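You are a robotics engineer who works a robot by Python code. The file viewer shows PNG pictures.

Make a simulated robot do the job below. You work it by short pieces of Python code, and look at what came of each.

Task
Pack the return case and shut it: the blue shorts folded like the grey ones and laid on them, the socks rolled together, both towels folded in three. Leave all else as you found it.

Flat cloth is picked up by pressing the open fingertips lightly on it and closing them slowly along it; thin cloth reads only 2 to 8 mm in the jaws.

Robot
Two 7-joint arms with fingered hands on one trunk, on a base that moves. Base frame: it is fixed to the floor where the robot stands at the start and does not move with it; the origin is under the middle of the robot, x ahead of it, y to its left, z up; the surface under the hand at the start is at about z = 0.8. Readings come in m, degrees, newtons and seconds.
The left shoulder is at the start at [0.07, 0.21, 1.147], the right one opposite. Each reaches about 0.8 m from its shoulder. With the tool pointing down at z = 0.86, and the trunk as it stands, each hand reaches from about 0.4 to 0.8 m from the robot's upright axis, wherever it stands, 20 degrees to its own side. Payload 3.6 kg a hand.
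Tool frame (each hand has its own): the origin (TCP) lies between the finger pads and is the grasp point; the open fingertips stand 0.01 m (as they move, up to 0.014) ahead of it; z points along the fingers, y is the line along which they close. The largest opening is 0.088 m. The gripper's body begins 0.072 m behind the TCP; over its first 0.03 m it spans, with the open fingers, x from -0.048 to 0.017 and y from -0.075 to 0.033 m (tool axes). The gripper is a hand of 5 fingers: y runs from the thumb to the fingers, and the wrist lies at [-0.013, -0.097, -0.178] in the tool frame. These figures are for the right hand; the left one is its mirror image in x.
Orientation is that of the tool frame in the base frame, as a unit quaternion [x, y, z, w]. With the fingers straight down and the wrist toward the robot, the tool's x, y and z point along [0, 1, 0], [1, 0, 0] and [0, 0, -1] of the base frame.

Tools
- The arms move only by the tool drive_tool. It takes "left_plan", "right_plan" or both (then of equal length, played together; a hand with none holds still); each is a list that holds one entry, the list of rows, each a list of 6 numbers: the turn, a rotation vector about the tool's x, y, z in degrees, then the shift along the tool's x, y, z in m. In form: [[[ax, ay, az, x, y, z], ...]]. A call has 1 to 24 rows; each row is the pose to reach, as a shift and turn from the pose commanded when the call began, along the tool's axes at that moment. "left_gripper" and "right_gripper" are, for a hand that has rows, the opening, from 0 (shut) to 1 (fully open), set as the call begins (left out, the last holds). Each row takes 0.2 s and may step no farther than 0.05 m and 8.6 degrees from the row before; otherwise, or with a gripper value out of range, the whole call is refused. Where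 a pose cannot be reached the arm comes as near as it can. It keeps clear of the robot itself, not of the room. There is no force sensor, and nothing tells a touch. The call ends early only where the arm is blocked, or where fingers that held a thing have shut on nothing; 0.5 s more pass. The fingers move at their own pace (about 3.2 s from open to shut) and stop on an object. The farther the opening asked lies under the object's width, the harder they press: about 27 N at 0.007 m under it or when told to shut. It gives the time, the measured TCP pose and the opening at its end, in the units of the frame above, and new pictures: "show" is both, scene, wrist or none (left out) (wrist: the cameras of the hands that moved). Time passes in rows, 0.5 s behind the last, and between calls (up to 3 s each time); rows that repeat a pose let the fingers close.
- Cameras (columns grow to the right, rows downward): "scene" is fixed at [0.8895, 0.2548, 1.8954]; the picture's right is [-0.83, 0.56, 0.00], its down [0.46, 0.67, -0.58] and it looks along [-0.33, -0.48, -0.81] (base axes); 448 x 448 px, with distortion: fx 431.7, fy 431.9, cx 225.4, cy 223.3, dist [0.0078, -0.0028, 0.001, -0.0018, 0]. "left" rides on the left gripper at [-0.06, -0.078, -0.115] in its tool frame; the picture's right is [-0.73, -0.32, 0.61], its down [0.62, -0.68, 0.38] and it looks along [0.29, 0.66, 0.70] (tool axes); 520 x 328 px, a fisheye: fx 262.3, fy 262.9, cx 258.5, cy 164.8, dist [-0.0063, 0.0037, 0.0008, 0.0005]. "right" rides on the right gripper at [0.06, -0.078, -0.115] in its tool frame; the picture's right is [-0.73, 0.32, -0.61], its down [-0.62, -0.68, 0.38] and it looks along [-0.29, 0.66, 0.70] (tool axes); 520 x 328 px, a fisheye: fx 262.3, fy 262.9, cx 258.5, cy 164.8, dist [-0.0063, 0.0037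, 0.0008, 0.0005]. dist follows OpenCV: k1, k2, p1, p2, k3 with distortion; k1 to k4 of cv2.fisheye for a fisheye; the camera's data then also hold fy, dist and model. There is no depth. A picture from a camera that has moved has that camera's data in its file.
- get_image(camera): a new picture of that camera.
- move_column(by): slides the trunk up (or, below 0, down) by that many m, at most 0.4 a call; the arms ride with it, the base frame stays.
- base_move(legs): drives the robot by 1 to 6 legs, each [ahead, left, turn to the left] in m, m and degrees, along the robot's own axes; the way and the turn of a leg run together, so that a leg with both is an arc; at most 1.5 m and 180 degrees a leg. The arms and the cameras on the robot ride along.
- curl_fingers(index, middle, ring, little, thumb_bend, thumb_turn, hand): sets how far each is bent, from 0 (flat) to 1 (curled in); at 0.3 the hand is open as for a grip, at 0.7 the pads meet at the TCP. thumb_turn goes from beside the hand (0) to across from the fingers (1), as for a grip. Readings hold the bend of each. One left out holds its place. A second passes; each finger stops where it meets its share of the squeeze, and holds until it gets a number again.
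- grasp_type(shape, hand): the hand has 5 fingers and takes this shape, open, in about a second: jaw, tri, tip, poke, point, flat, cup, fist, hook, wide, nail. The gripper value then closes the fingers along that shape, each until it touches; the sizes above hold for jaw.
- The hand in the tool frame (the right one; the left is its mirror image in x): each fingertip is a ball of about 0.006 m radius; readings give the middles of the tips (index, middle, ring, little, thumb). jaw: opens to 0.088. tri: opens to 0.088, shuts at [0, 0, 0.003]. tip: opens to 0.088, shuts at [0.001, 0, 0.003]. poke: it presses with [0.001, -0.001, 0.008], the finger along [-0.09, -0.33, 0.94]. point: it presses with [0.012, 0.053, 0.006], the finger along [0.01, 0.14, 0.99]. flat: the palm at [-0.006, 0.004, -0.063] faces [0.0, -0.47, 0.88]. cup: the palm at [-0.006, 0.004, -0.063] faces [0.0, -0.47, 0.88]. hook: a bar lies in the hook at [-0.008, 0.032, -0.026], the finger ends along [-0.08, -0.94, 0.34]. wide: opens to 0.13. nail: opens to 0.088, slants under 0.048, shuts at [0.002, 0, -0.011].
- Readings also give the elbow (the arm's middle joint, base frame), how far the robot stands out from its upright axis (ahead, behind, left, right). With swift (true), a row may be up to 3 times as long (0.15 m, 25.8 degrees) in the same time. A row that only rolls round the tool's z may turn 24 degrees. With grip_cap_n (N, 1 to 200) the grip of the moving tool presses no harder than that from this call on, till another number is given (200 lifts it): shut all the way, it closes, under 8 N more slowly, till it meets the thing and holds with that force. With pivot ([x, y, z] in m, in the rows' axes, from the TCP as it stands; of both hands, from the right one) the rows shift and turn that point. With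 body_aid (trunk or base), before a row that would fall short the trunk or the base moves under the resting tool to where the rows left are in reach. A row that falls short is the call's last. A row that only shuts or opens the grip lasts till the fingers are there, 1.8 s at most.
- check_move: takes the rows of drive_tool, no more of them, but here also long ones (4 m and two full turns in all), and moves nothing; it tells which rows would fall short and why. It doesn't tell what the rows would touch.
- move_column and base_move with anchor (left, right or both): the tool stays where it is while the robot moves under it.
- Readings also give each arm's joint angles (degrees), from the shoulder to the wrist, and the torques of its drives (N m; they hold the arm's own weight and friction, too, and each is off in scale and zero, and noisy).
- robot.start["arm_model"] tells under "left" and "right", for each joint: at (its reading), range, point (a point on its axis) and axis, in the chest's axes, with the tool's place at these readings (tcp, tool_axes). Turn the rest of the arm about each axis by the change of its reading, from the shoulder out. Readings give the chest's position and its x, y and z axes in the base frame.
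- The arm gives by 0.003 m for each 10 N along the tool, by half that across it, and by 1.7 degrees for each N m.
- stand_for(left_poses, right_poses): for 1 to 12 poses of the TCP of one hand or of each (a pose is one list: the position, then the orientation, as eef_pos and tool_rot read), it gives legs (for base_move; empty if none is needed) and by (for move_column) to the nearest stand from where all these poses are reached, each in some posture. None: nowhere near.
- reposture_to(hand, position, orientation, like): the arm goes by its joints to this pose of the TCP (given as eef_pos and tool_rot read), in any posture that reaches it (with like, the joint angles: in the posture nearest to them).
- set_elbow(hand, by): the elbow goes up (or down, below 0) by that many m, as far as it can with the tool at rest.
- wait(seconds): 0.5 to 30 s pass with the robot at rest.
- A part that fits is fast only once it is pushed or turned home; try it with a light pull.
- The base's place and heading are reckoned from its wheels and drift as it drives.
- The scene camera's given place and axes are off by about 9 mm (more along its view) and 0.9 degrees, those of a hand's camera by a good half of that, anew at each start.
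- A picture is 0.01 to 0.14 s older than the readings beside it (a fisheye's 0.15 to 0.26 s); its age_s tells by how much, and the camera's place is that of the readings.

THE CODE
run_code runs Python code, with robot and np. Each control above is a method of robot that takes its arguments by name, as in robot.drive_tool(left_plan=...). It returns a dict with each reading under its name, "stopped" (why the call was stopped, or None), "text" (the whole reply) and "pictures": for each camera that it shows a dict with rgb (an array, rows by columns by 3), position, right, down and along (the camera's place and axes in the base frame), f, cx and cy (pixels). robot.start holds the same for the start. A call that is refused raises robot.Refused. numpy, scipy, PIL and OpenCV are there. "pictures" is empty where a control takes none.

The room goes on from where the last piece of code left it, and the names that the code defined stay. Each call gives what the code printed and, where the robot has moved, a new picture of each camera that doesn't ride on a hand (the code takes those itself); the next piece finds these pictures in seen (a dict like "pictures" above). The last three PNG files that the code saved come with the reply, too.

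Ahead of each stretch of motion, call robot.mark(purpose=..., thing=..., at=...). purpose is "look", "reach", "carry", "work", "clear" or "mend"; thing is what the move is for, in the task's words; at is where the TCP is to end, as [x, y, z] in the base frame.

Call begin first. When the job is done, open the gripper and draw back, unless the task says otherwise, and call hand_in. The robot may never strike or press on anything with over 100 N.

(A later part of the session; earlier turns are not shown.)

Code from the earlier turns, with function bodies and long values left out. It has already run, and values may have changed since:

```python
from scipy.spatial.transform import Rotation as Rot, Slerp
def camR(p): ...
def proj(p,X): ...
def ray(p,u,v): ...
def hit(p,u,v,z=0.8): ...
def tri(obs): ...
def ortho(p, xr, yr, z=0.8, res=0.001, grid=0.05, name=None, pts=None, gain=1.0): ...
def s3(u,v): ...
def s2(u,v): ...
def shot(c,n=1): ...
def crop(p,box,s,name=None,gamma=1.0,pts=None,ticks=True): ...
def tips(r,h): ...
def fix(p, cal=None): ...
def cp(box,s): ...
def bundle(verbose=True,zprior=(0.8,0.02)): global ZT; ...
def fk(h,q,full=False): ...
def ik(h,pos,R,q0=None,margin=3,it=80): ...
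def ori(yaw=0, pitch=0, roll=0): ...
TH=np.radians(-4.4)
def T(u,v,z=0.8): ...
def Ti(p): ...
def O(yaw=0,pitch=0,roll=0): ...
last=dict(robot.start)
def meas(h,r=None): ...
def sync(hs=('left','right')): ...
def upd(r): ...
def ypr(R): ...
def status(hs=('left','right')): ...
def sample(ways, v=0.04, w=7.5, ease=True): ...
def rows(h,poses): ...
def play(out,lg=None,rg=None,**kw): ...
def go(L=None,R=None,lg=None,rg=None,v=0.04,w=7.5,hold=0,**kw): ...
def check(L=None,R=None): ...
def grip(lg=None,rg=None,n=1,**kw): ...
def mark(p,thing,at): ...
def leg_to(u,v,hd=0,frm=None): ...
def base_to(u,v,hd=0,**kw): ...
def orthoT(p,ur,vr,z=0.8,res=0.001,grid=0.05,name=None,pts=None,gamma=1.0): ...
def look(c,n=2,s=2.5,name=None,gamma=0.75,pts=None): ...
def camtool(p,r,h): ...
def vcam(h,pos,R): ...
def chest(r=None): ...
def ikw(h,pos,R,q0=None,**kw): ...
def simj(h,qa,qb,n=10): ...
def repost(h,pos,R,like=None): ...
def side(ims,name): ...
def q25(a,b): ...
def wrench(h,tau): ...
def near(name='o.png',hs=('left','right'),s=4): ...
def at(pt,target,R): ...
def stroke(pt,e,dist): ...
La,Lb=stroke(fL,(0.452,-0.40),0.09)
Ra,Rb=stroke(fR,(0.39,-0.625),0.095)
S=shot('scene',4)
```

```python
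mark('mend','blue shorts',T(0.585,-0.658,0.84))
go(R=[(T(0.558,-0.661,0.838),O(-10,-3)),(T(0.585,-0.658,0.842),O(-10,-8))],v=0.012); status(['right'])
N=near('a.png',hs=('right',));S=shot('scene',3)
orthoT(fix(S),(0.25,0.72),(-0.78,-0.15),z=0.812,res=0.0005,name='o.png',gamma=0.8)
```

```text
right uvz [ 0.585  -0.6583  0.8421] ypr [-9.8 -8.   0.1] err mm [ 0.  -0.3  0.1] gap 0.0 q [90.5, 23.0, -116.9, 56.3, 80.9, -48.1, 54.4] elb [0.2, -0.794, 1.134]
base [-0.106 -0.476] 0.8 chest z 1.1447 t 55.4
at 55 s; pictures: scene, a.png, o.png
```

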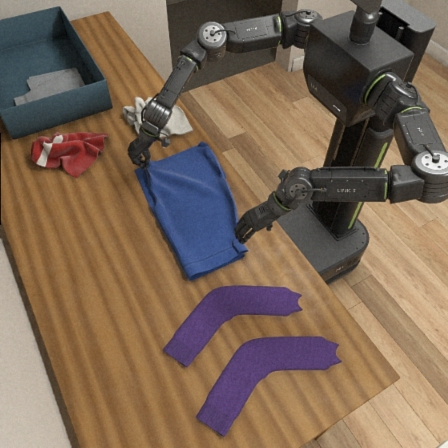

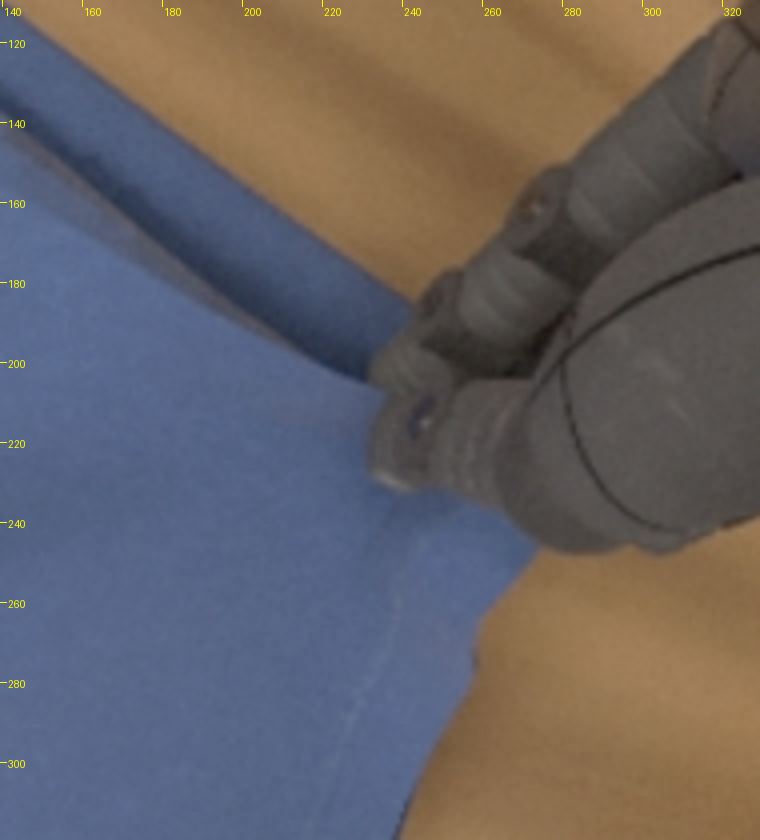

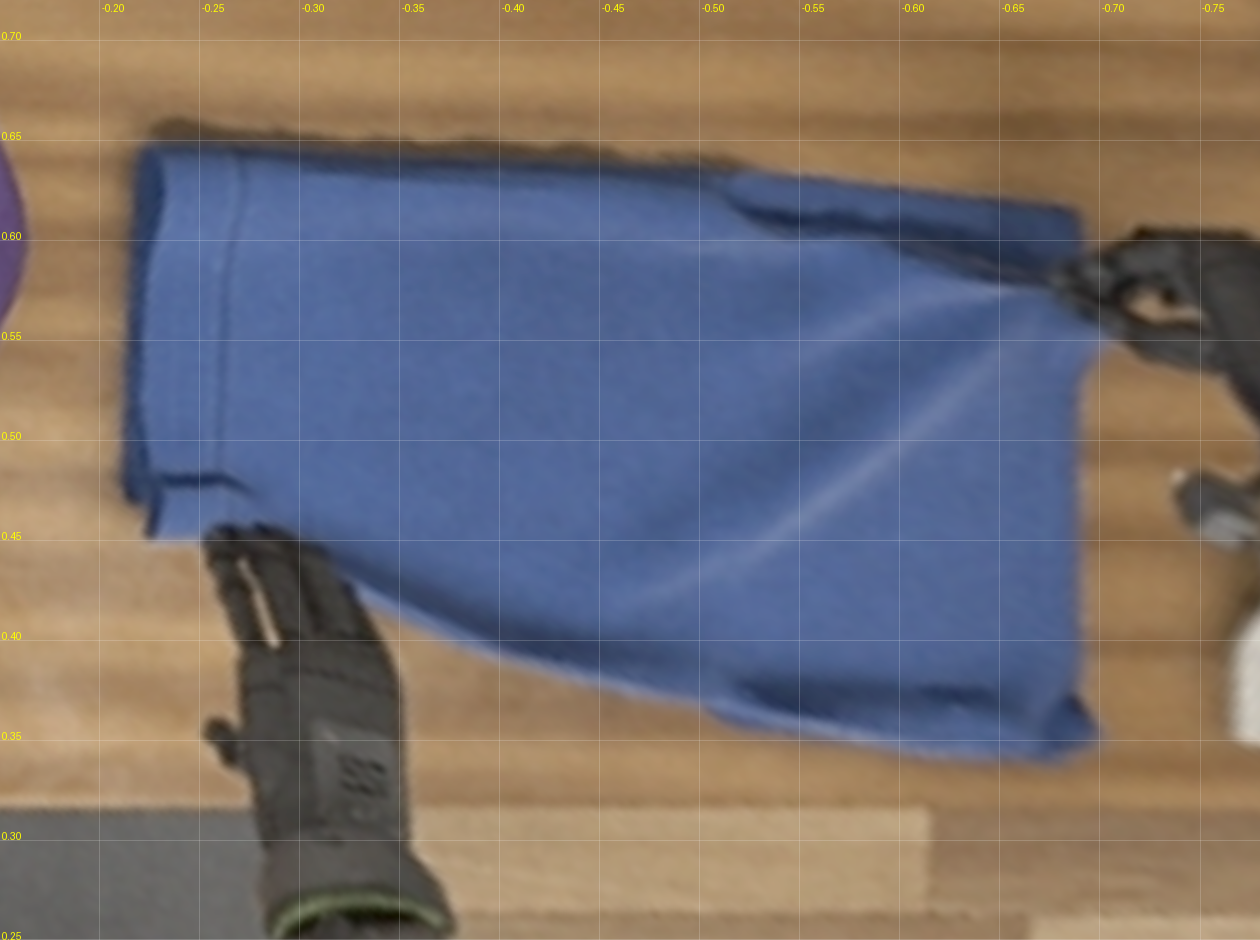

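```python
mark('clear','blue shorts',T(0.53,-0.62,0.95))
go(R=[(T(0.588,-0.658,0.834),O(-10,-8))],rg=0.4,hold=3)
go(R=[(T(0.59,-0.655,0.88),O(-10,-4)),(T(0.50,-0.60,0.96),O(-12,0))],rg=0.55); status()
S=shot('scene',4)
orthoT(fix(S),(0.25,0.72),(-0.85,-0.15),z=0.812,res=0.0005,name='o.png',gamma=0.8)
def ikb(h,pos,R,b,q0=None,cz=1.146,**kw):
    # b = (u,v,heading) of the base in table axes
    A=Rot.from_euler('z',b[2]+np.degrees(TH),degrees=True).as_matrix(); c=T(b[0],b[1],cz)+A@np.array([0.003,0,0])
    q,e,el=ik(h,A.T@(pos-c),A.T@R,q0 if q0 is not None else [95,45,-115,95,55,-48,65],**kw)
    return q.round(0).astype(int).tolist(),round(e,3),Ti(c+A@el).round(2).tolist()
for b in ((0.12,0.02,-40),(0.15,0.05,-45),(0.08,-0.05,-30)):
    print(b)
    print(' pick',ikb('left',T(0.615,-0.235,0.81),O(-108),b),ikb('right',T(0.495,-0.235,0.81),O(-72),b))
    print(' up',ikb('left',T(0.615,-0.35,1.0),O(-108,-10),b),ikb('right',T(0.495,-0.35,1.0),O(-72,-10),b))
    b2=(b[0],b[1]-0.33,b[2])
    print(' place',ikb('left',T(0.60,-0.75,0.83),O(-108,-35),b2),ikb('right',T(0.48,-0.75,0.83),O(-72,-35),b2))
```

```text
left uvz [ 0.4494 -0.1991  0.9503] ypr [-15.1   0.1  -0.1] err mm [-0.6  0.9  0.3] gap 0.0685 q [109.7, 62.2, -117.9, 105.6, 75.1, -45.1, 35.3] elb [0.117, -0.011, 1.189]
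right uvz [ 0.4997 -0.6001  0.9599] ypr [-12.    0.3  -0.2] err mm [-0.3 -0.1 -0.1] gap 0.0474 q [111.6, 30.3, -121.0, 96.6, 66.9, -62.1, 88.0] elb [0.168, -0.829, 1.234]
base [-0.106 -0.476] 0.8 chest z 1.1456 t 58.2
(0.12, 0.02, -40)
 pick ([86, 40, -114, 87, 113, -31, -38], np.float64(0.0), [0.62, 0.11, 1.12]) ([99, -9, -129, 96, 69, -77, 144], np.float64(0.0), [0.31, -0.32, 1.17])
 up ([99, 17, -99, 60, 114, -65, -29], np.float64(0.0), [0.58, -0.01, 1.19]) ([118, 17, -117, 97, 89, -78, 109], np.float64(0.0), [0.21, -0.41, 1.28])
 place ([79, -20, -107, 5, 104, -74, -43], np.float64(0.055), [0.47, -0.45, 1.1]) ([87, 24, -108, 71, 92, -71, 79], np.float64(0.0), [0.2, -0.78, 1.12])
(0.15, 0.05, -45)
 pick ([91, 42, -121, 93, 107, -24, -26], np.float64(0.0), [0.65, 0.11, 1.14]) ([98, -6, -128, 99, 64, -78, 142], np.float64(0.0), [0.31, -0.32, 1.17])
 up ([101, 20, -101, 65, 112, -62, -22], np.float64(0.0), [0.61, -0.0, 1.2]) ([116, 18, -114, 97, 86, -78, 105], np.float64(0.0), [0.2, -0.39, 1.27])
 place ([79, -19, -107, 5, 104, -74, -39], np.float64(0.051), [0.49, -0.45, 1.1]) ([87, 22, -109, 67, 93, -70, 73], np.float64(0.0), [0.2, -0.75, 1.12])
(0.08, -0.05, -30)
 pick ([81, 36, -106, 77, 119, -41, -54], np.float64(0.0), [0.55, 0.1, 1.1]) ([100, -13, -130, 91, 78, -78, 149], np.float64(0.0), [0.34, -0.33, 1.18])
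 up ([98, 11, -98, 53, 117, -69, -40], np.float64(0.0), [0.53, -0.03, 1.19]) ([122, 15, -121, 100, 94, -78, 120], np.float64(0.0), [0.24, -0.45, 1.3])
 place ([79, -20, -107, 7, 104, -74, -48], np.float64(0.056), [0.44, -0.46, 1.1]) ([87, 31, -107, 83, 88, -71, 95], np.float64(0.0), [0.21, -0.85, 1.13])
at 58 s; pictures: scene, o.png
```

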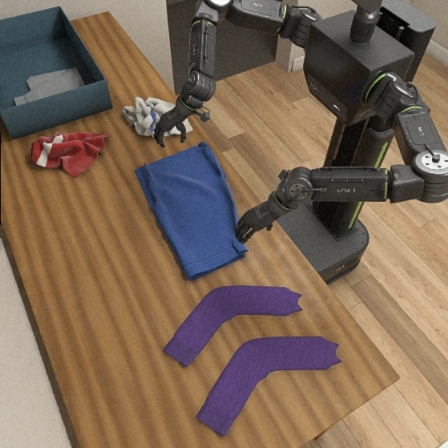

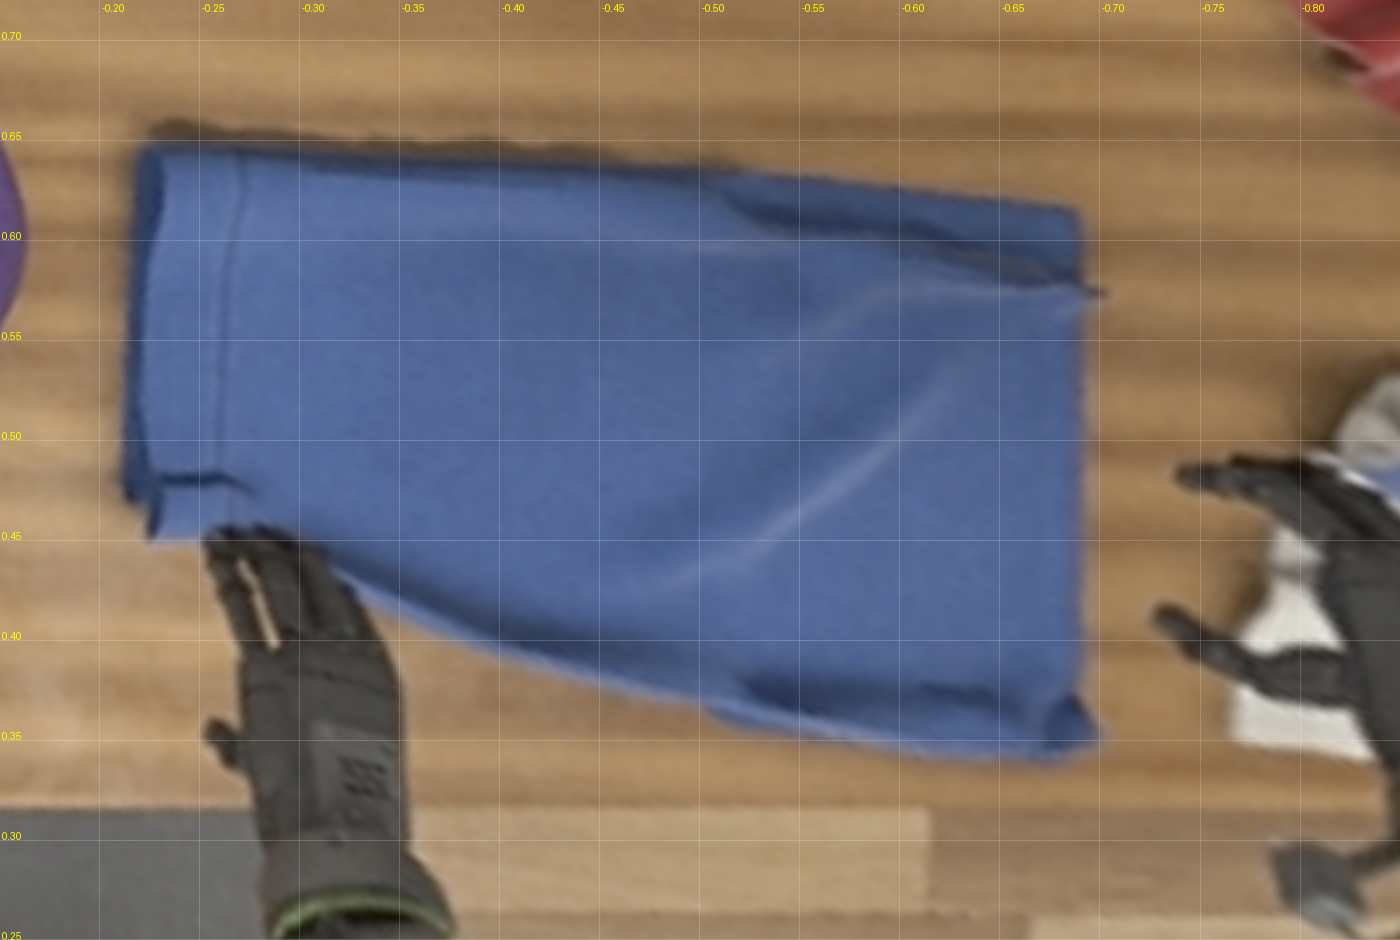

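```python
UA=np.array([np.cos(TH),np.sin(TH),0]); VA=np.array([-np.sin(TH),np.cos(TH),0])
def aboutU(a,R): return Rot.from_rotvec(UA*np.radians(a)).as_matrix()@R
def aboutV(a,R): return Rot.from_rotvec(VA*np.radians(a)).as_matrix()@R
for b,ride in (((0.06,-0.30,0),0.30),((0.03,-0.30,0),0.32),((0.08,-0.32,5),0.30)):
  for yl,yr in ((-70,70),):
    print(b,yl,yr)
    print(' pick',ikb('left',T(0.497,-0.232,0.81),O(yl),b),ikb('right',T(0.61,-0.235,0.81),O(yr),b))
    print(' up',ikb('left',T(0.497,-0.34,1.0),aboutU(10,O(yl)),b),ikb('right',T(0.61,-0.34,1.0),aboutU(10,O(yr)),b))
    b2=(b[0],b[1]-ride,b[2])
    print(' place',ikb('left',T(0.48,-0.74,0.835),aboutU(30,O(yl)),b2),ikb('right',T(0.595,-0.745,0.835),aboutU(30,O(yr)),b2))
L5=look('left')
orthoT(fix(L5),(0.4,0.72),(-0.45,-0.15),z=0.812,res=0.0004,name='o.png',gamma=0.8)
```

```text
(0.06, -0.3, 0) -70 70
 pick ([99, 37, -133, 112, 71, -16, 15], np.float64(0.0), [0.39, 0.08, 1.17]) ([85, 12, -114, 72, 105, -29, -18], np.float64(0.0), [0.43, -0.55, 1.11])
 up ([111, 22, -105, 109, 96, -52, 15], np.float64(0.0), [0.41, 0.0, 1.24]) ([98, 38, -99, 91, 119, -43, -27], np.float64(0.0), [0.39, -0.68, 1.18])
 place ([92, -11, -113, 79, 83, -63, 22], np.float64(0.0), [0.43, -0.48, 1.14]) ([96, 39, -144, 79, 33, 45, 57], np.float64(0.0), [0.38, -0.99, 1.15])
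(0.03, -0.3, 0) -70 70
 pick ([100, 33, -134, 105, 91, -14, -4], np.float64(0.0), [0.37, 0.06, 1.17]) ([81, 9, -107, 62, 109, -35, -28], np.float64(0.0), [0.4, -0.53, 1.09])
 up ([109, 21, -105, 102, 99, -52, 9], np.float64(0.0), [0.38, -0.0, 1.24]) ([95, 34, -96, 82, 121, -47, -33], np.float64(0.0), [0.37, -0.66, 1.17])
 place ([92, -9, -113, 77, 85, -61, 16], np.float64(0.0), [0.4, -0.48, 1.14]) ([94, 33, -143, 70, 36, 47, 60], np.float64(0.0), [0.37, -0.98, 1.14])
(0.08, -0.32, 5) -70 70
 pick ([100, 33, -135, 113, 73, -14, 12], np.float64(0.0), [0.38, 0.07, 1.17]) ([91, 16, -122, 82, 97, -21, -1], np.float64(0.0), [0.47, -0.55, 1.14])
 up ([111, 20, -104, 111, 97, -51, 14], np.float64(0.0), [0.4, 0.0, 1.25]) ([102, 45, -104, 101, 114, -38, -18], np.float64(0.0), [0.42, -0.7, 1.19])
 place ([92, -14, -112, 83, 82, -63, 23], np.float64(0.0), [0.43, -0.48, 1.15]) ([98, 49, -143, 90, 32, 37, 53], np.float64(0.0), [0.4, -1.02, 1.15])
at 58 s; pictures: left.png, o.png
```

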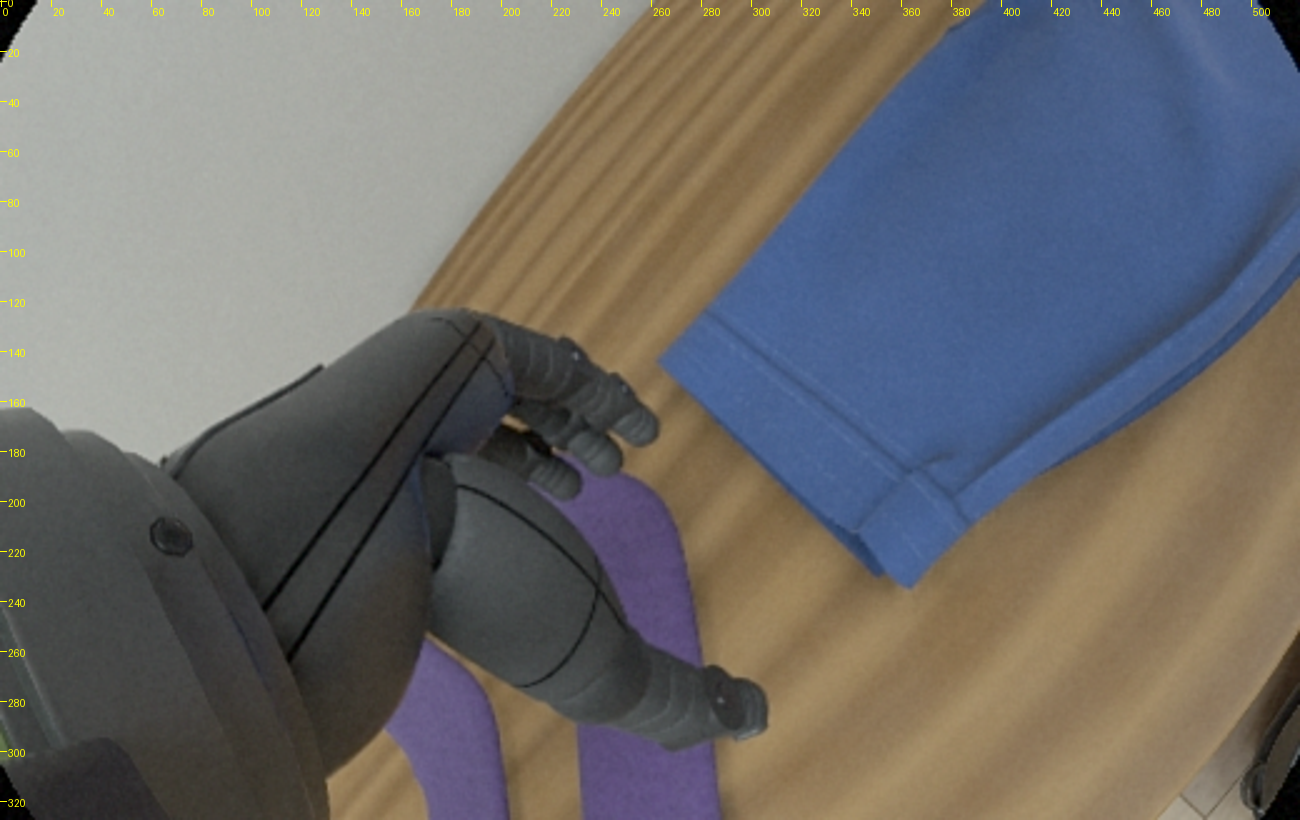

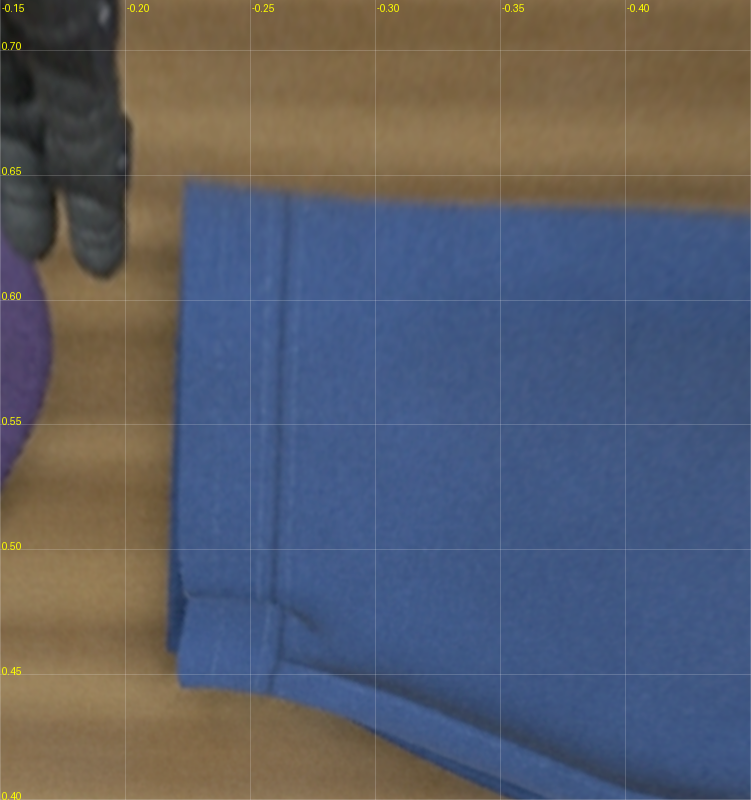

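```python
mark('reach','blue shorts',T(0.55,-0.236,0.81))
base_to(0.07,-0.30,0); status()
gL=T(0.493,-0.236,0.865); gR=T(0.610,-0.238,0.865)
Lw=[(T(0.52,-0.13,0.93),O(-55)),(gL,O(-78))]; Rw=[(T(0.63,-0.34,0.93),O(45)),(gR,O(78))]
check(L=Lw,R=Rw)
```

```text
left uvz [ 0.63   -0.0277  0.951 ] ypr [-15.6   0.2   0. ] err mm [0. 0. 0.] gap 0.0685 q [109.7, 62.2, -117.9, 105.6, 75.1, -45.1, 35.3] elb [0.313, 0.149, 1.189]
right uvz [ 0.6763 -0.4291  0.9605] ypr [-12.4   0.2   0. ] err mm [0. 0. 0.] gap 0.0474 q [111.6, 30.3, -120.9, 96.5, 67.1, -62.1, 87.8] elb [0.356, -0.669, 1.234]
base [ 0.071 -0.298] 0.4 chest z 1.1455 t 60.7
every row is in reach
left fingertips at the last pose, as now bent (base frame): [[0.474, -0.315, 0.862], [0.488, -0.313, 0.862], [0.502, -0.311, 0.864], [0.515, -0.31, 0.878], [0.468, -0.232, 0.863]]
right fingertips at the last pose, as now bent (base frame): [[0.594, -0.253, 0.862], [0.609, -0.258, 0.862], [0.623, -0.261, 0.865], [0.634, -0.263, 0.875], [0.582, -0.313, 0.863]]
at 61 s; pictures: scene
```

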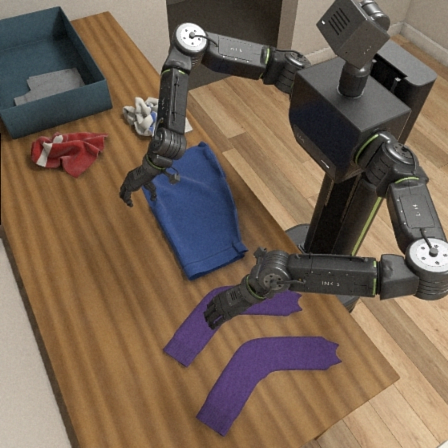

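```python
go(L=Lw,R=Rw,lg=0.52,rg=0.52); status()
L5=look('left');R5=look('right')
side([orthoT(fix(L5),(0.42,0.68),(-0.38,-0.14),z=0.808,res=0.0004,gamma=0.7),orthoT(fix(R5),(0.42,0.68),(-0.38,-0.14),z=0.808,res=0.0004,gamma=0.7)],'o.png')
```

```text
left uvz [ 0.493  -0.2359  0.8649] ypr [-78.1  -0.1   0. ] err mm [ 0.   0.1 -0.1] gap 0.045 q [96.5, 44.2, -117.5, 117.6, 88.6, -30.8, -8.5] elb [0.385, 0.08, 1.159]
right uvz [ 0.6098 -0.2373  0.8647] ypr [78.   0.  -0.1] err mm [-0.2  0.7 -0.3] gap 0.0459 q [87.8, 17.1, -105.7, 79.3, 105.6, -38.4, -24.1] elb [0.399, -0.602, 1.126]
base [ 0.07  -0.298] 0.4 chest z 1.1453 t 64.2
at 64 s; pictures: scene, left.png, right.png, o.png
```

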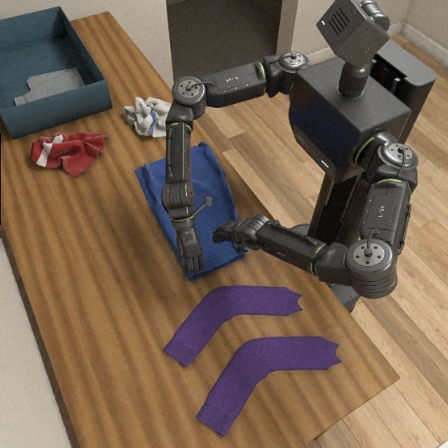

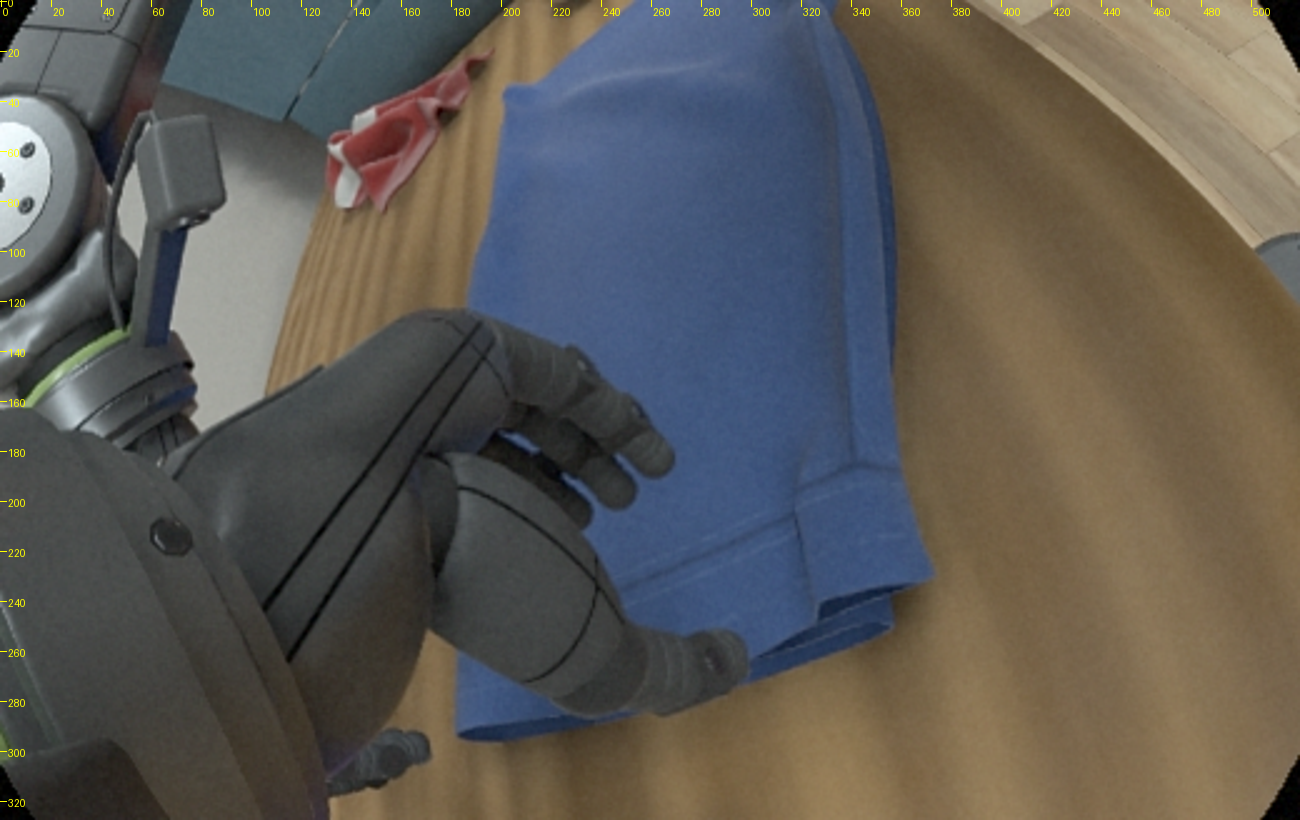

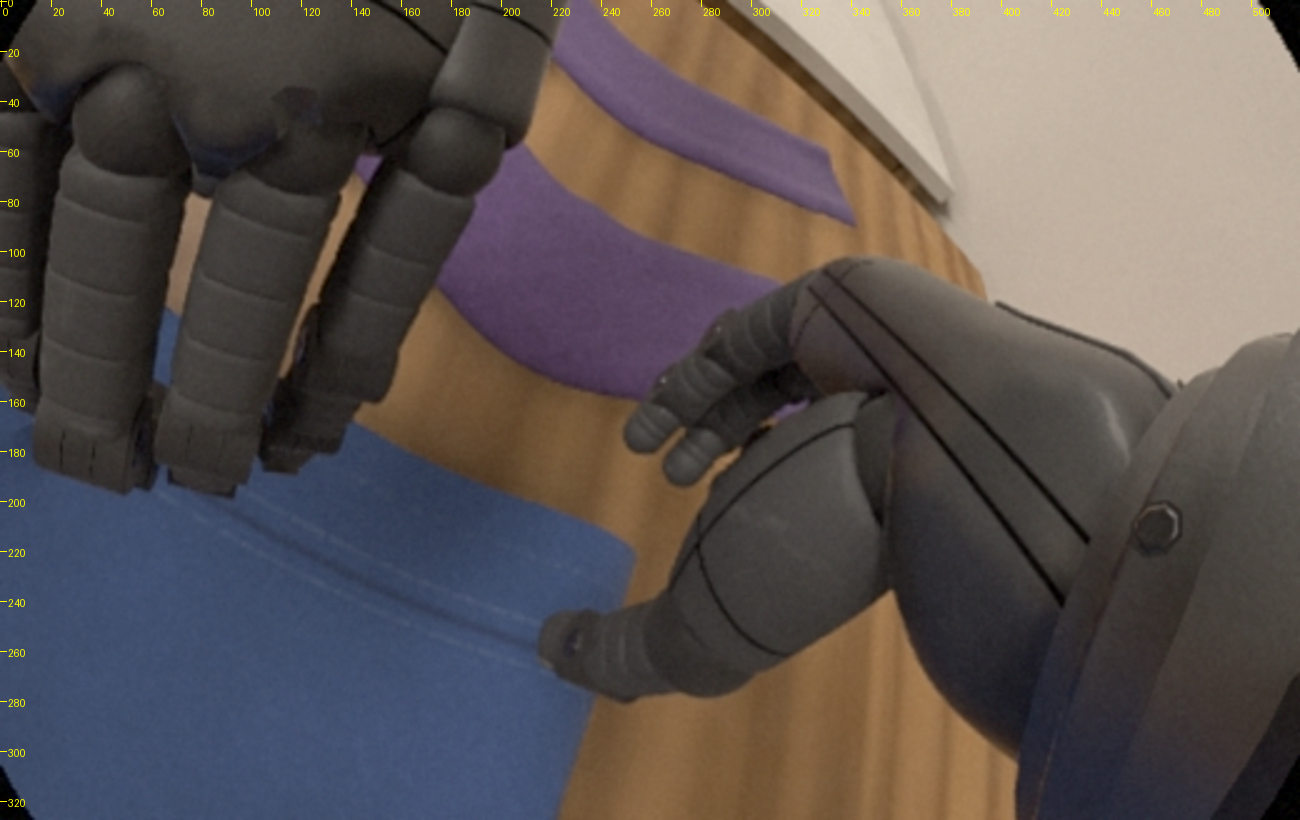

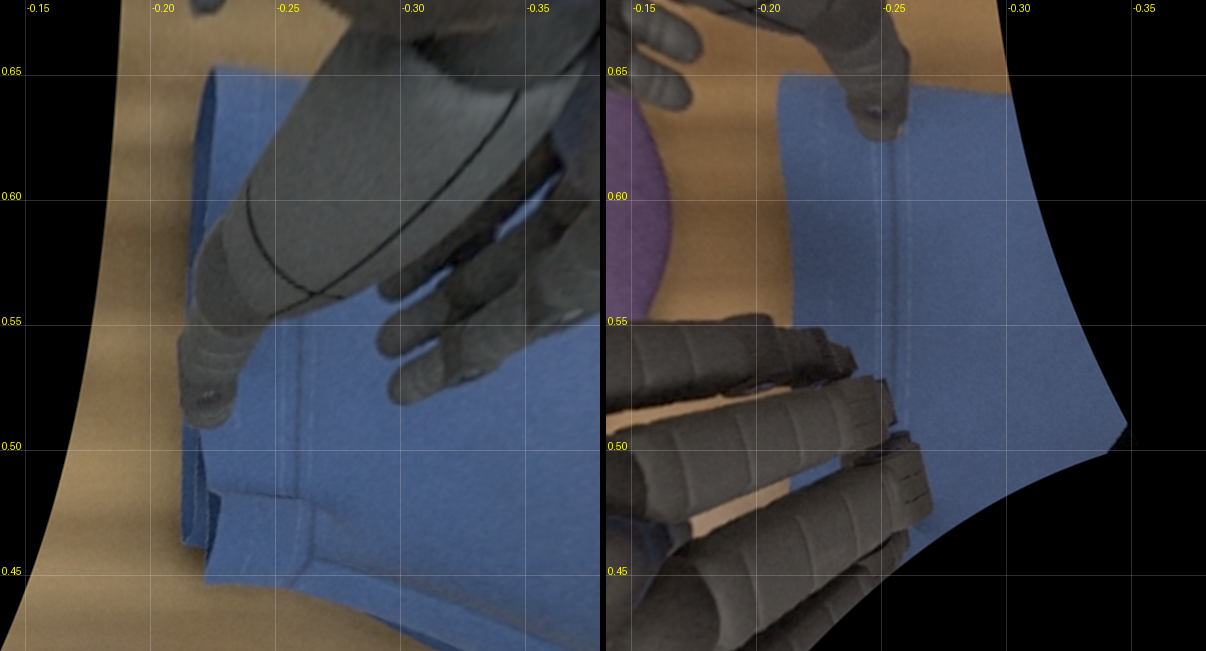

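```python
mark('reach','blue shorts',T(0.55,-0.232,0.81))
go(L=[(T(0.492,-0.231,0.83),O(-78)),(T(0.492,-0.231,0.8095),O(-78))],R=[(T(0.608,-0.232,0.83),O(78)),(T(0.608,-0.232,0.8095),O(78))],v=[0.02,0.01]); status()
N=near('a.png')
mark('work','blue shorts',T(0.55,-0.232,0.81))
grip(0,0); status(); print(last['left_fingertips'],last['right_fingertips'])
N=near()
```

```text
left uvz [ 0.492  -0.2313  0.8136] ypr [-78.1   0.4   0.3] err mm [-0.  -0.3  4.1] gap 0.0446 q [89.0, 42.8, -119.5, 113.0, 82.6, -25.6, -9.5] elb [0.389, 0.074, 1.131]
right uvz [ 0.608  -0.2315  0.813 ] ypr [78.  -0.2 -0.1] err mm [-0.   0.5  3.5] gap 0.0459 q [81.6, 14.0, -107.2, 73.4, 104.4, -34.7, -27.7] elb [0.399, -0.586, 1.096]
base [ 0.071 -0.298] 0.4 chest z 1.1491 t 65.4
left uvz [ 0.4932 -0.2328  0.8136] ypr [-78.1   0.5   0.3] err mm [ 1.2 -1.8  4.1] gap 0.0146 q [89.0, 42.7, -119.4, 112.8, 82.6, -25.5, -9.5] elb [0.389, 0.074, 1.13]
right uvz [ 0.608  -0.233   0.8129] ypr [78.  -0.2 -0.1] err mm [-0.  -1.   3.4] gap 0.0 q [81.7, 14.0, -107.2, 73.5, 104.4, -34.8, -27.5] elb [0.399, -0.586, 1.096]
base [ 0.07  -0.298] 0.4 chest z 1.1486 t 68.7
[[-0.0064, 0.0203, 0.0023], [0.0089, 0.0228, 0.0012], [0.023, 0.0177, 0.0007], [0.0344, 0.0205, -0.0096], [-0.0004, 0.0089, -0.0017]] [[0.0043, -0.0023, 0.002], [-0.0089, -0.0035, 0.0022], [-0.0227, -0.0011, -0.0002], [-0.036, -0.0007, -0.0099], [0.0012, -0.0148, 0.001]]
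at 69 s; pictures: scene, a.png, o.png
```

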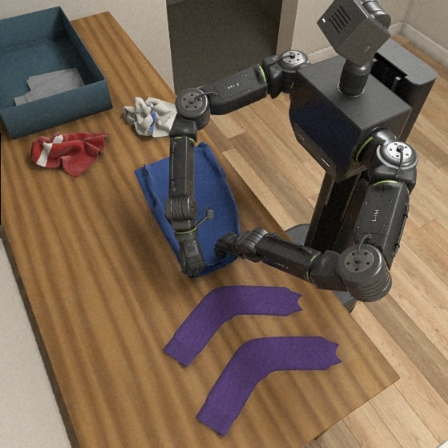

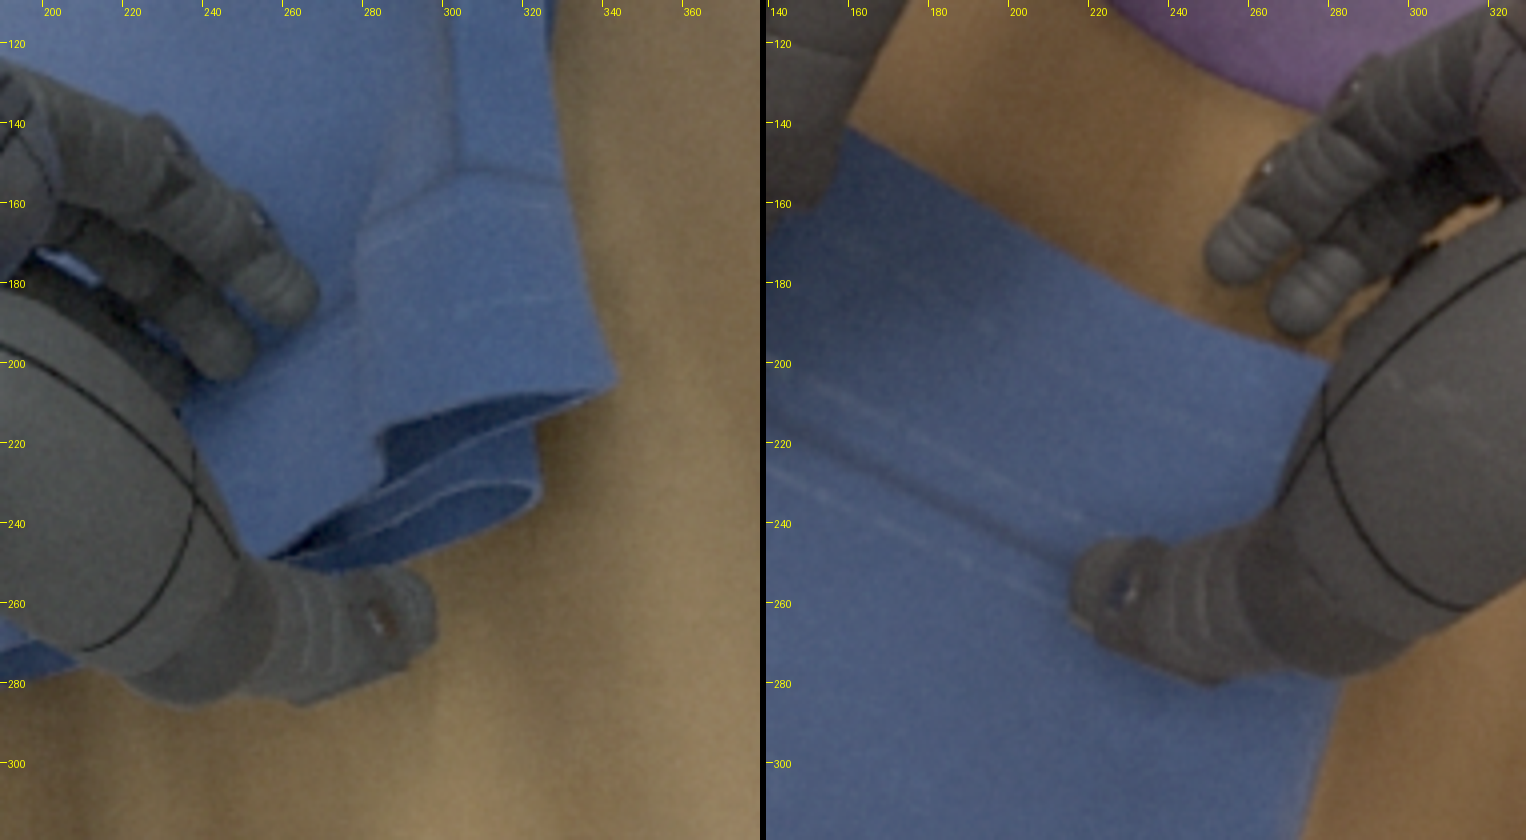

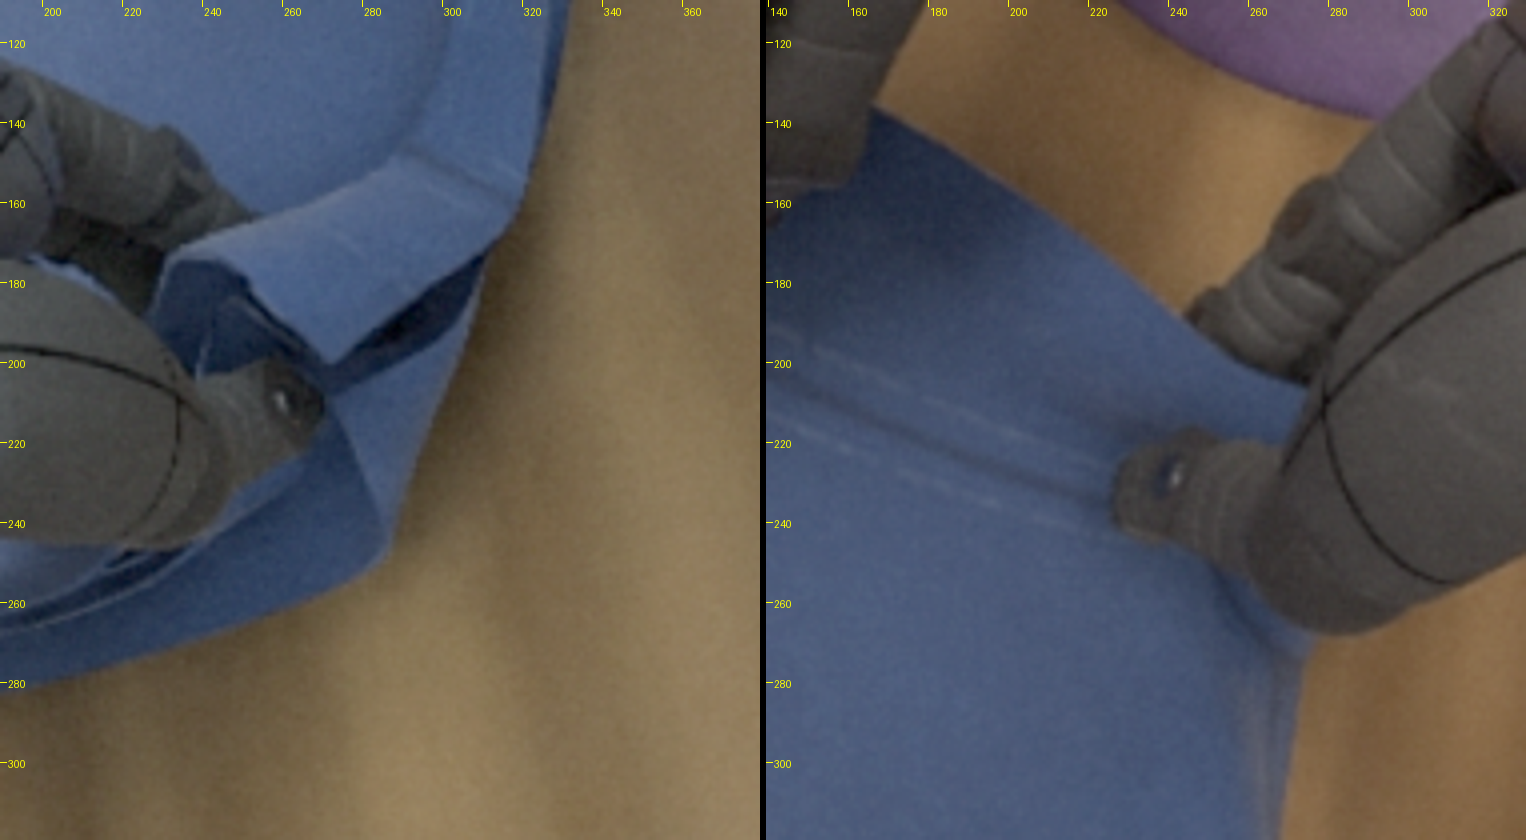

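```python
mark('work','blue shorts',T(0.55,-0.26,0.89))
go(L=[(T(0.492,-0.236,0.84),O(-78)),(T(0.492,-0.255,0.89),O(-78))],R=[(T(0.608,-0.237,0.84),O(78)),(T(0.608,-0.256,0.89),O(78))],v=[0.015,0.025]); status(); print(last['left_fingertips'],last['right_fingertips'])
L5=look('left');S=shot('scene',3); crop(S,(120,130,280,300),6,'a.png',gamma=0.7);R5=look('right')
```

```text
left uvz [ 0.4921 -0.2551  0.8897] ypr [-78.1  -0.1   0. ] err mm [ 0.1 -0.1 -0.3] gap 0.0127 q [99.0, 41.7, -115.6, 118.5, 89.0, -32.7, -4.2] elb [0.392, 0.069, 1.172]
right uvz [ 0.6083 -0.2559  0.8899] ypr [77.8 -0.   0. ] err mm [ 0.3  0.1 -0.1] gap 0.0 q [91.1, 20.8, -105.7, 83.2, 107.4, -39.8, -24.0] elb [0.393, -0.621, 1.144]
base [ 0.07  -0.298] 0.4 chest z 1.1462 t 70.8
[[-0.0058, 0.022, 0.0028], [0.0088, 0.0217, 0.0031], [0.023, 0.0177, 0.0007], [0.0347, 0.0188, -0.0106], [0.0002, 0.0101, -0.0021]] [[0.0043, -0.0023, 0.002], [-0.0089, -0.0035, 0.0022], [-0.0227, -0.0011, -0.0002], [-0.036, -0.0007, -0.0099], [0.0009, -0.013, 0.0016]]
at 71 s; pictures: scene, left.png, a.png, right.png
```

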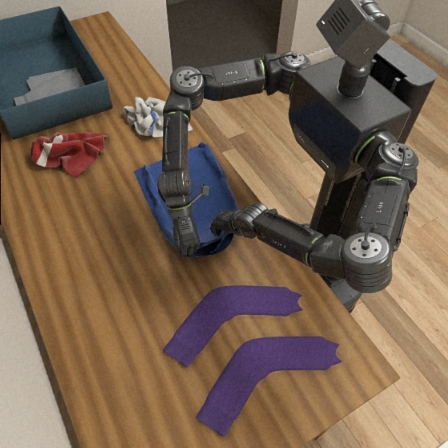

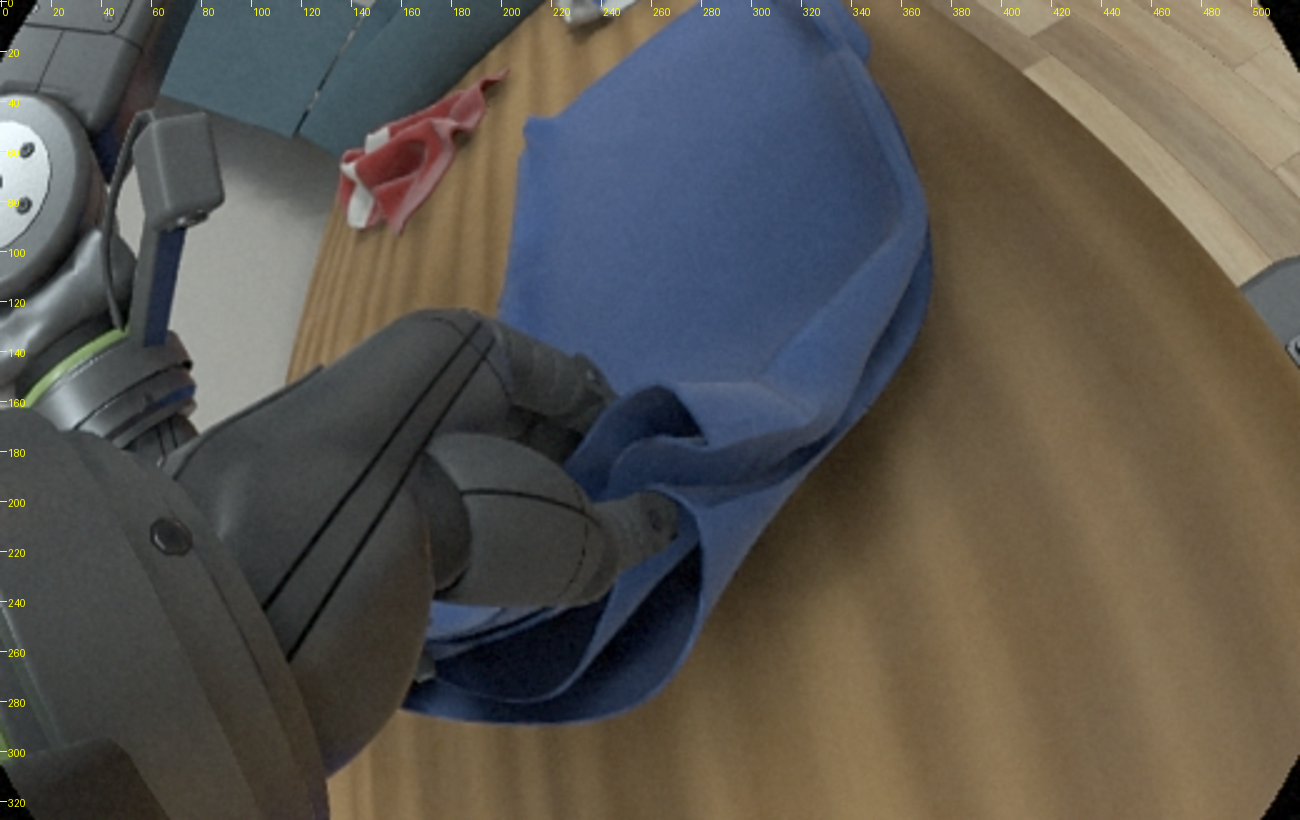

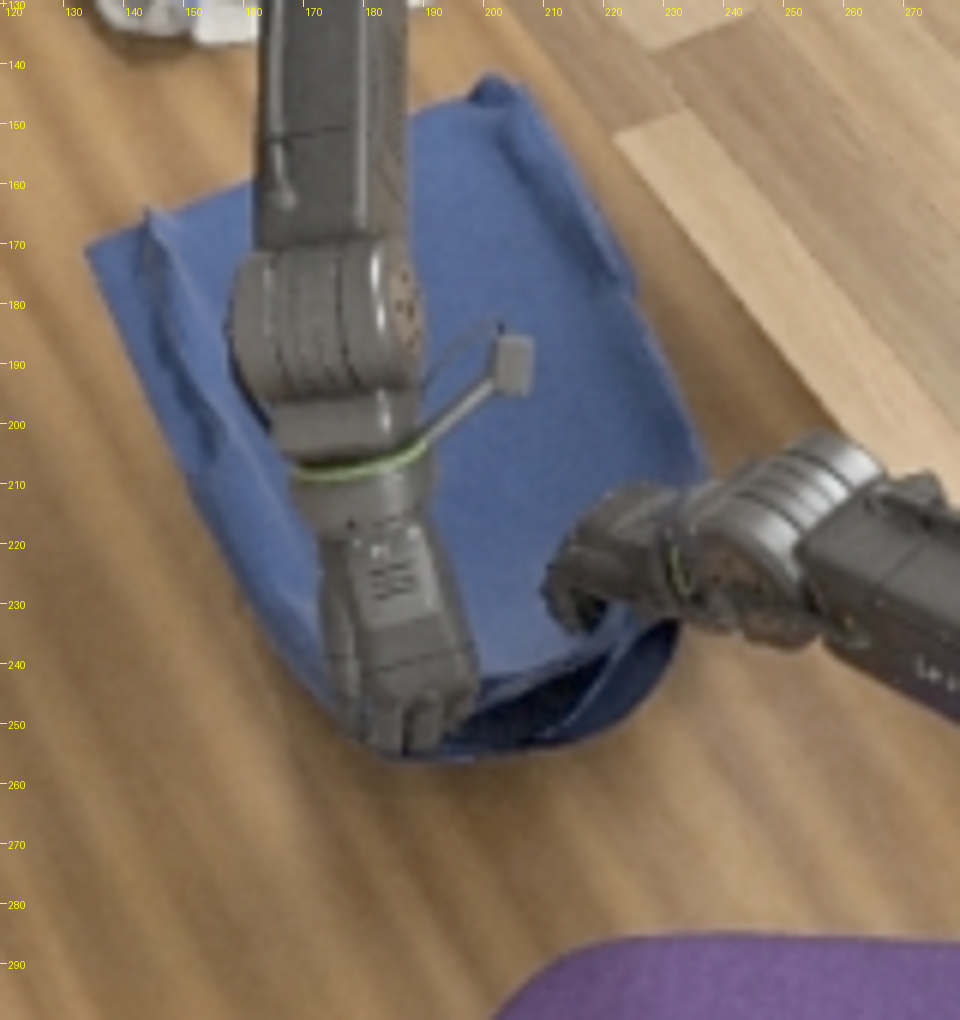

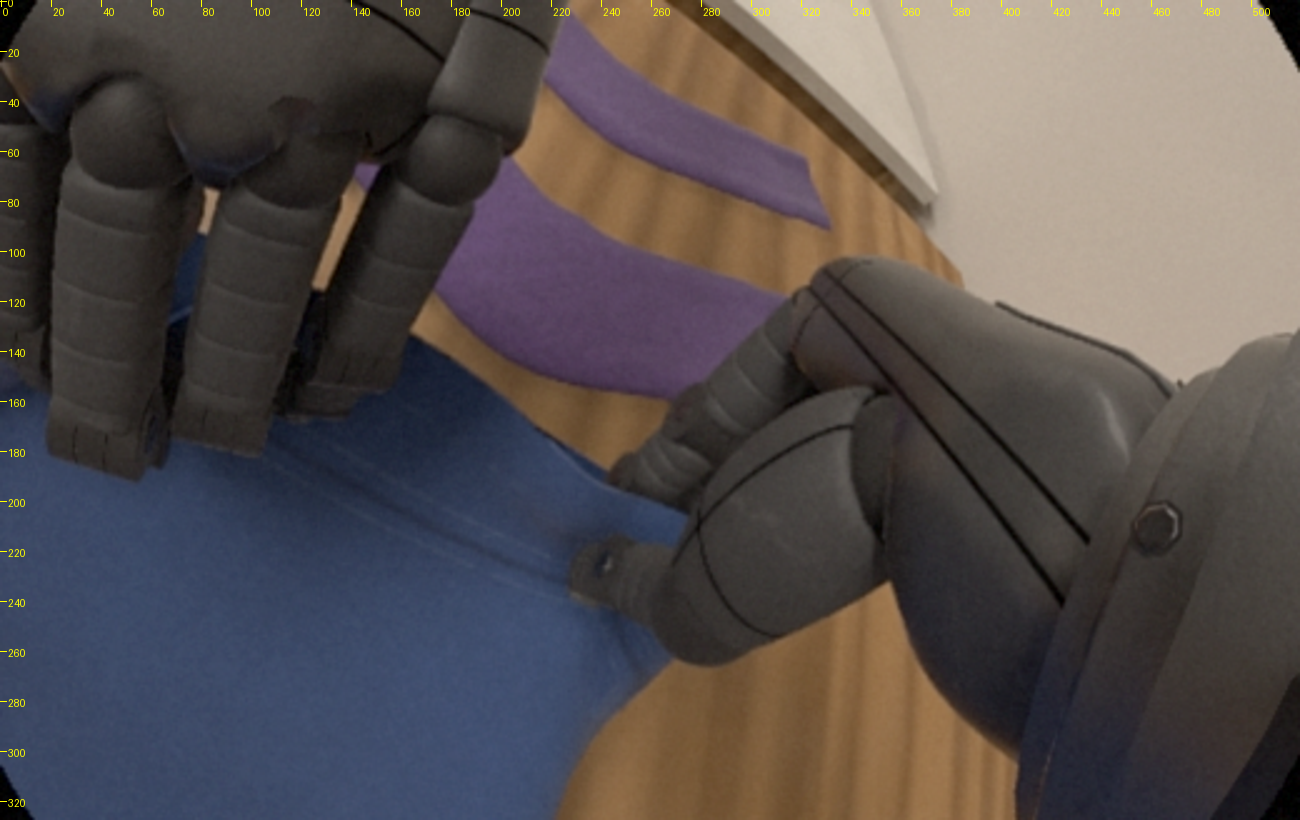

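```python
mark('work','blue shorts',T(0.53,-0.72,0.84))
oL,oR=O(-78),O(78)
go(L=[(T(0.491,-0.29,0.95),aboutU(3,oL)),(T(0.488,-0.345,0.995),aboutU(8,oL))],R=[(T(0.607,-0.295,0.95),aboutU(3,oR)),(T(0.604,-0.353,0.995),aboutU(8,oR))],v=0.03)
b=last['robot x, y, heading']; bt=Ti([b[0],b[1],0])
base_to(bt[0]-0.012,bt[1]-0.27,b[2]-np.degrees(TH)); status()
Lw=[(T(0.472,-0.675,0.925),aboutU(20,oL)),(T(0.47,-0.712,0.845),aboutU(30,oL))]
Rw=[(T(0.588,-0.683,0.925),aboutU(20,oR)),(T(0.586,-0.72,0.845),aboutU(30,oR))]
check(L=Lw,R=Rw)
L5=look('left');S=shot('scene',3); crop(S,(100,80,260,250),6,'a.png',gamma=0.7);R5=look('right')
```

```text
left uvz [ 0.4753 -0.6145  0.9948] ypr [-78.   -8.1   1.7] err mm [0. 0. 0.] gap 0.0124 q [111.6, 22.6, -105.9, 111.1, 100.7, -47.8, 7.6] elb [0.381, -0.292, 1.246]
right uvz [ 0.5914 -0.6229  0.9943] ypr [78.2  7.9  1.8] err mm [0. 0. 0.] gap 0.0 q [95.4, 41.3, -95.2, 93.7, 119.1, -49.5, -34.8] elb [0.305, -0.982, 1.166]
base [ 0.06  -0.566] 0.5 chest z 1.1452 t 75.7
every row is in reach
left fingertips at the last pose, as now bent (base frame): [[0.412, -0.763, 0.831], [0.427, -0.762, 0.833], [0.44, -0.758, 0.839], [0.451, -0.763, 0.848], [0.416, -0.755, 0.842]]
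right fingertips at the last pose, as now bent (base frame): [[0.525, -0.759, 0.844], [0.537, -0.765, 0.841], [0.552, -0.768, 0.843], [0.564, -0.775, 0.85], [0.525, -0.771, 0.838]]
at 76 s; pictures: scene, left.png, a.png, right.png
```

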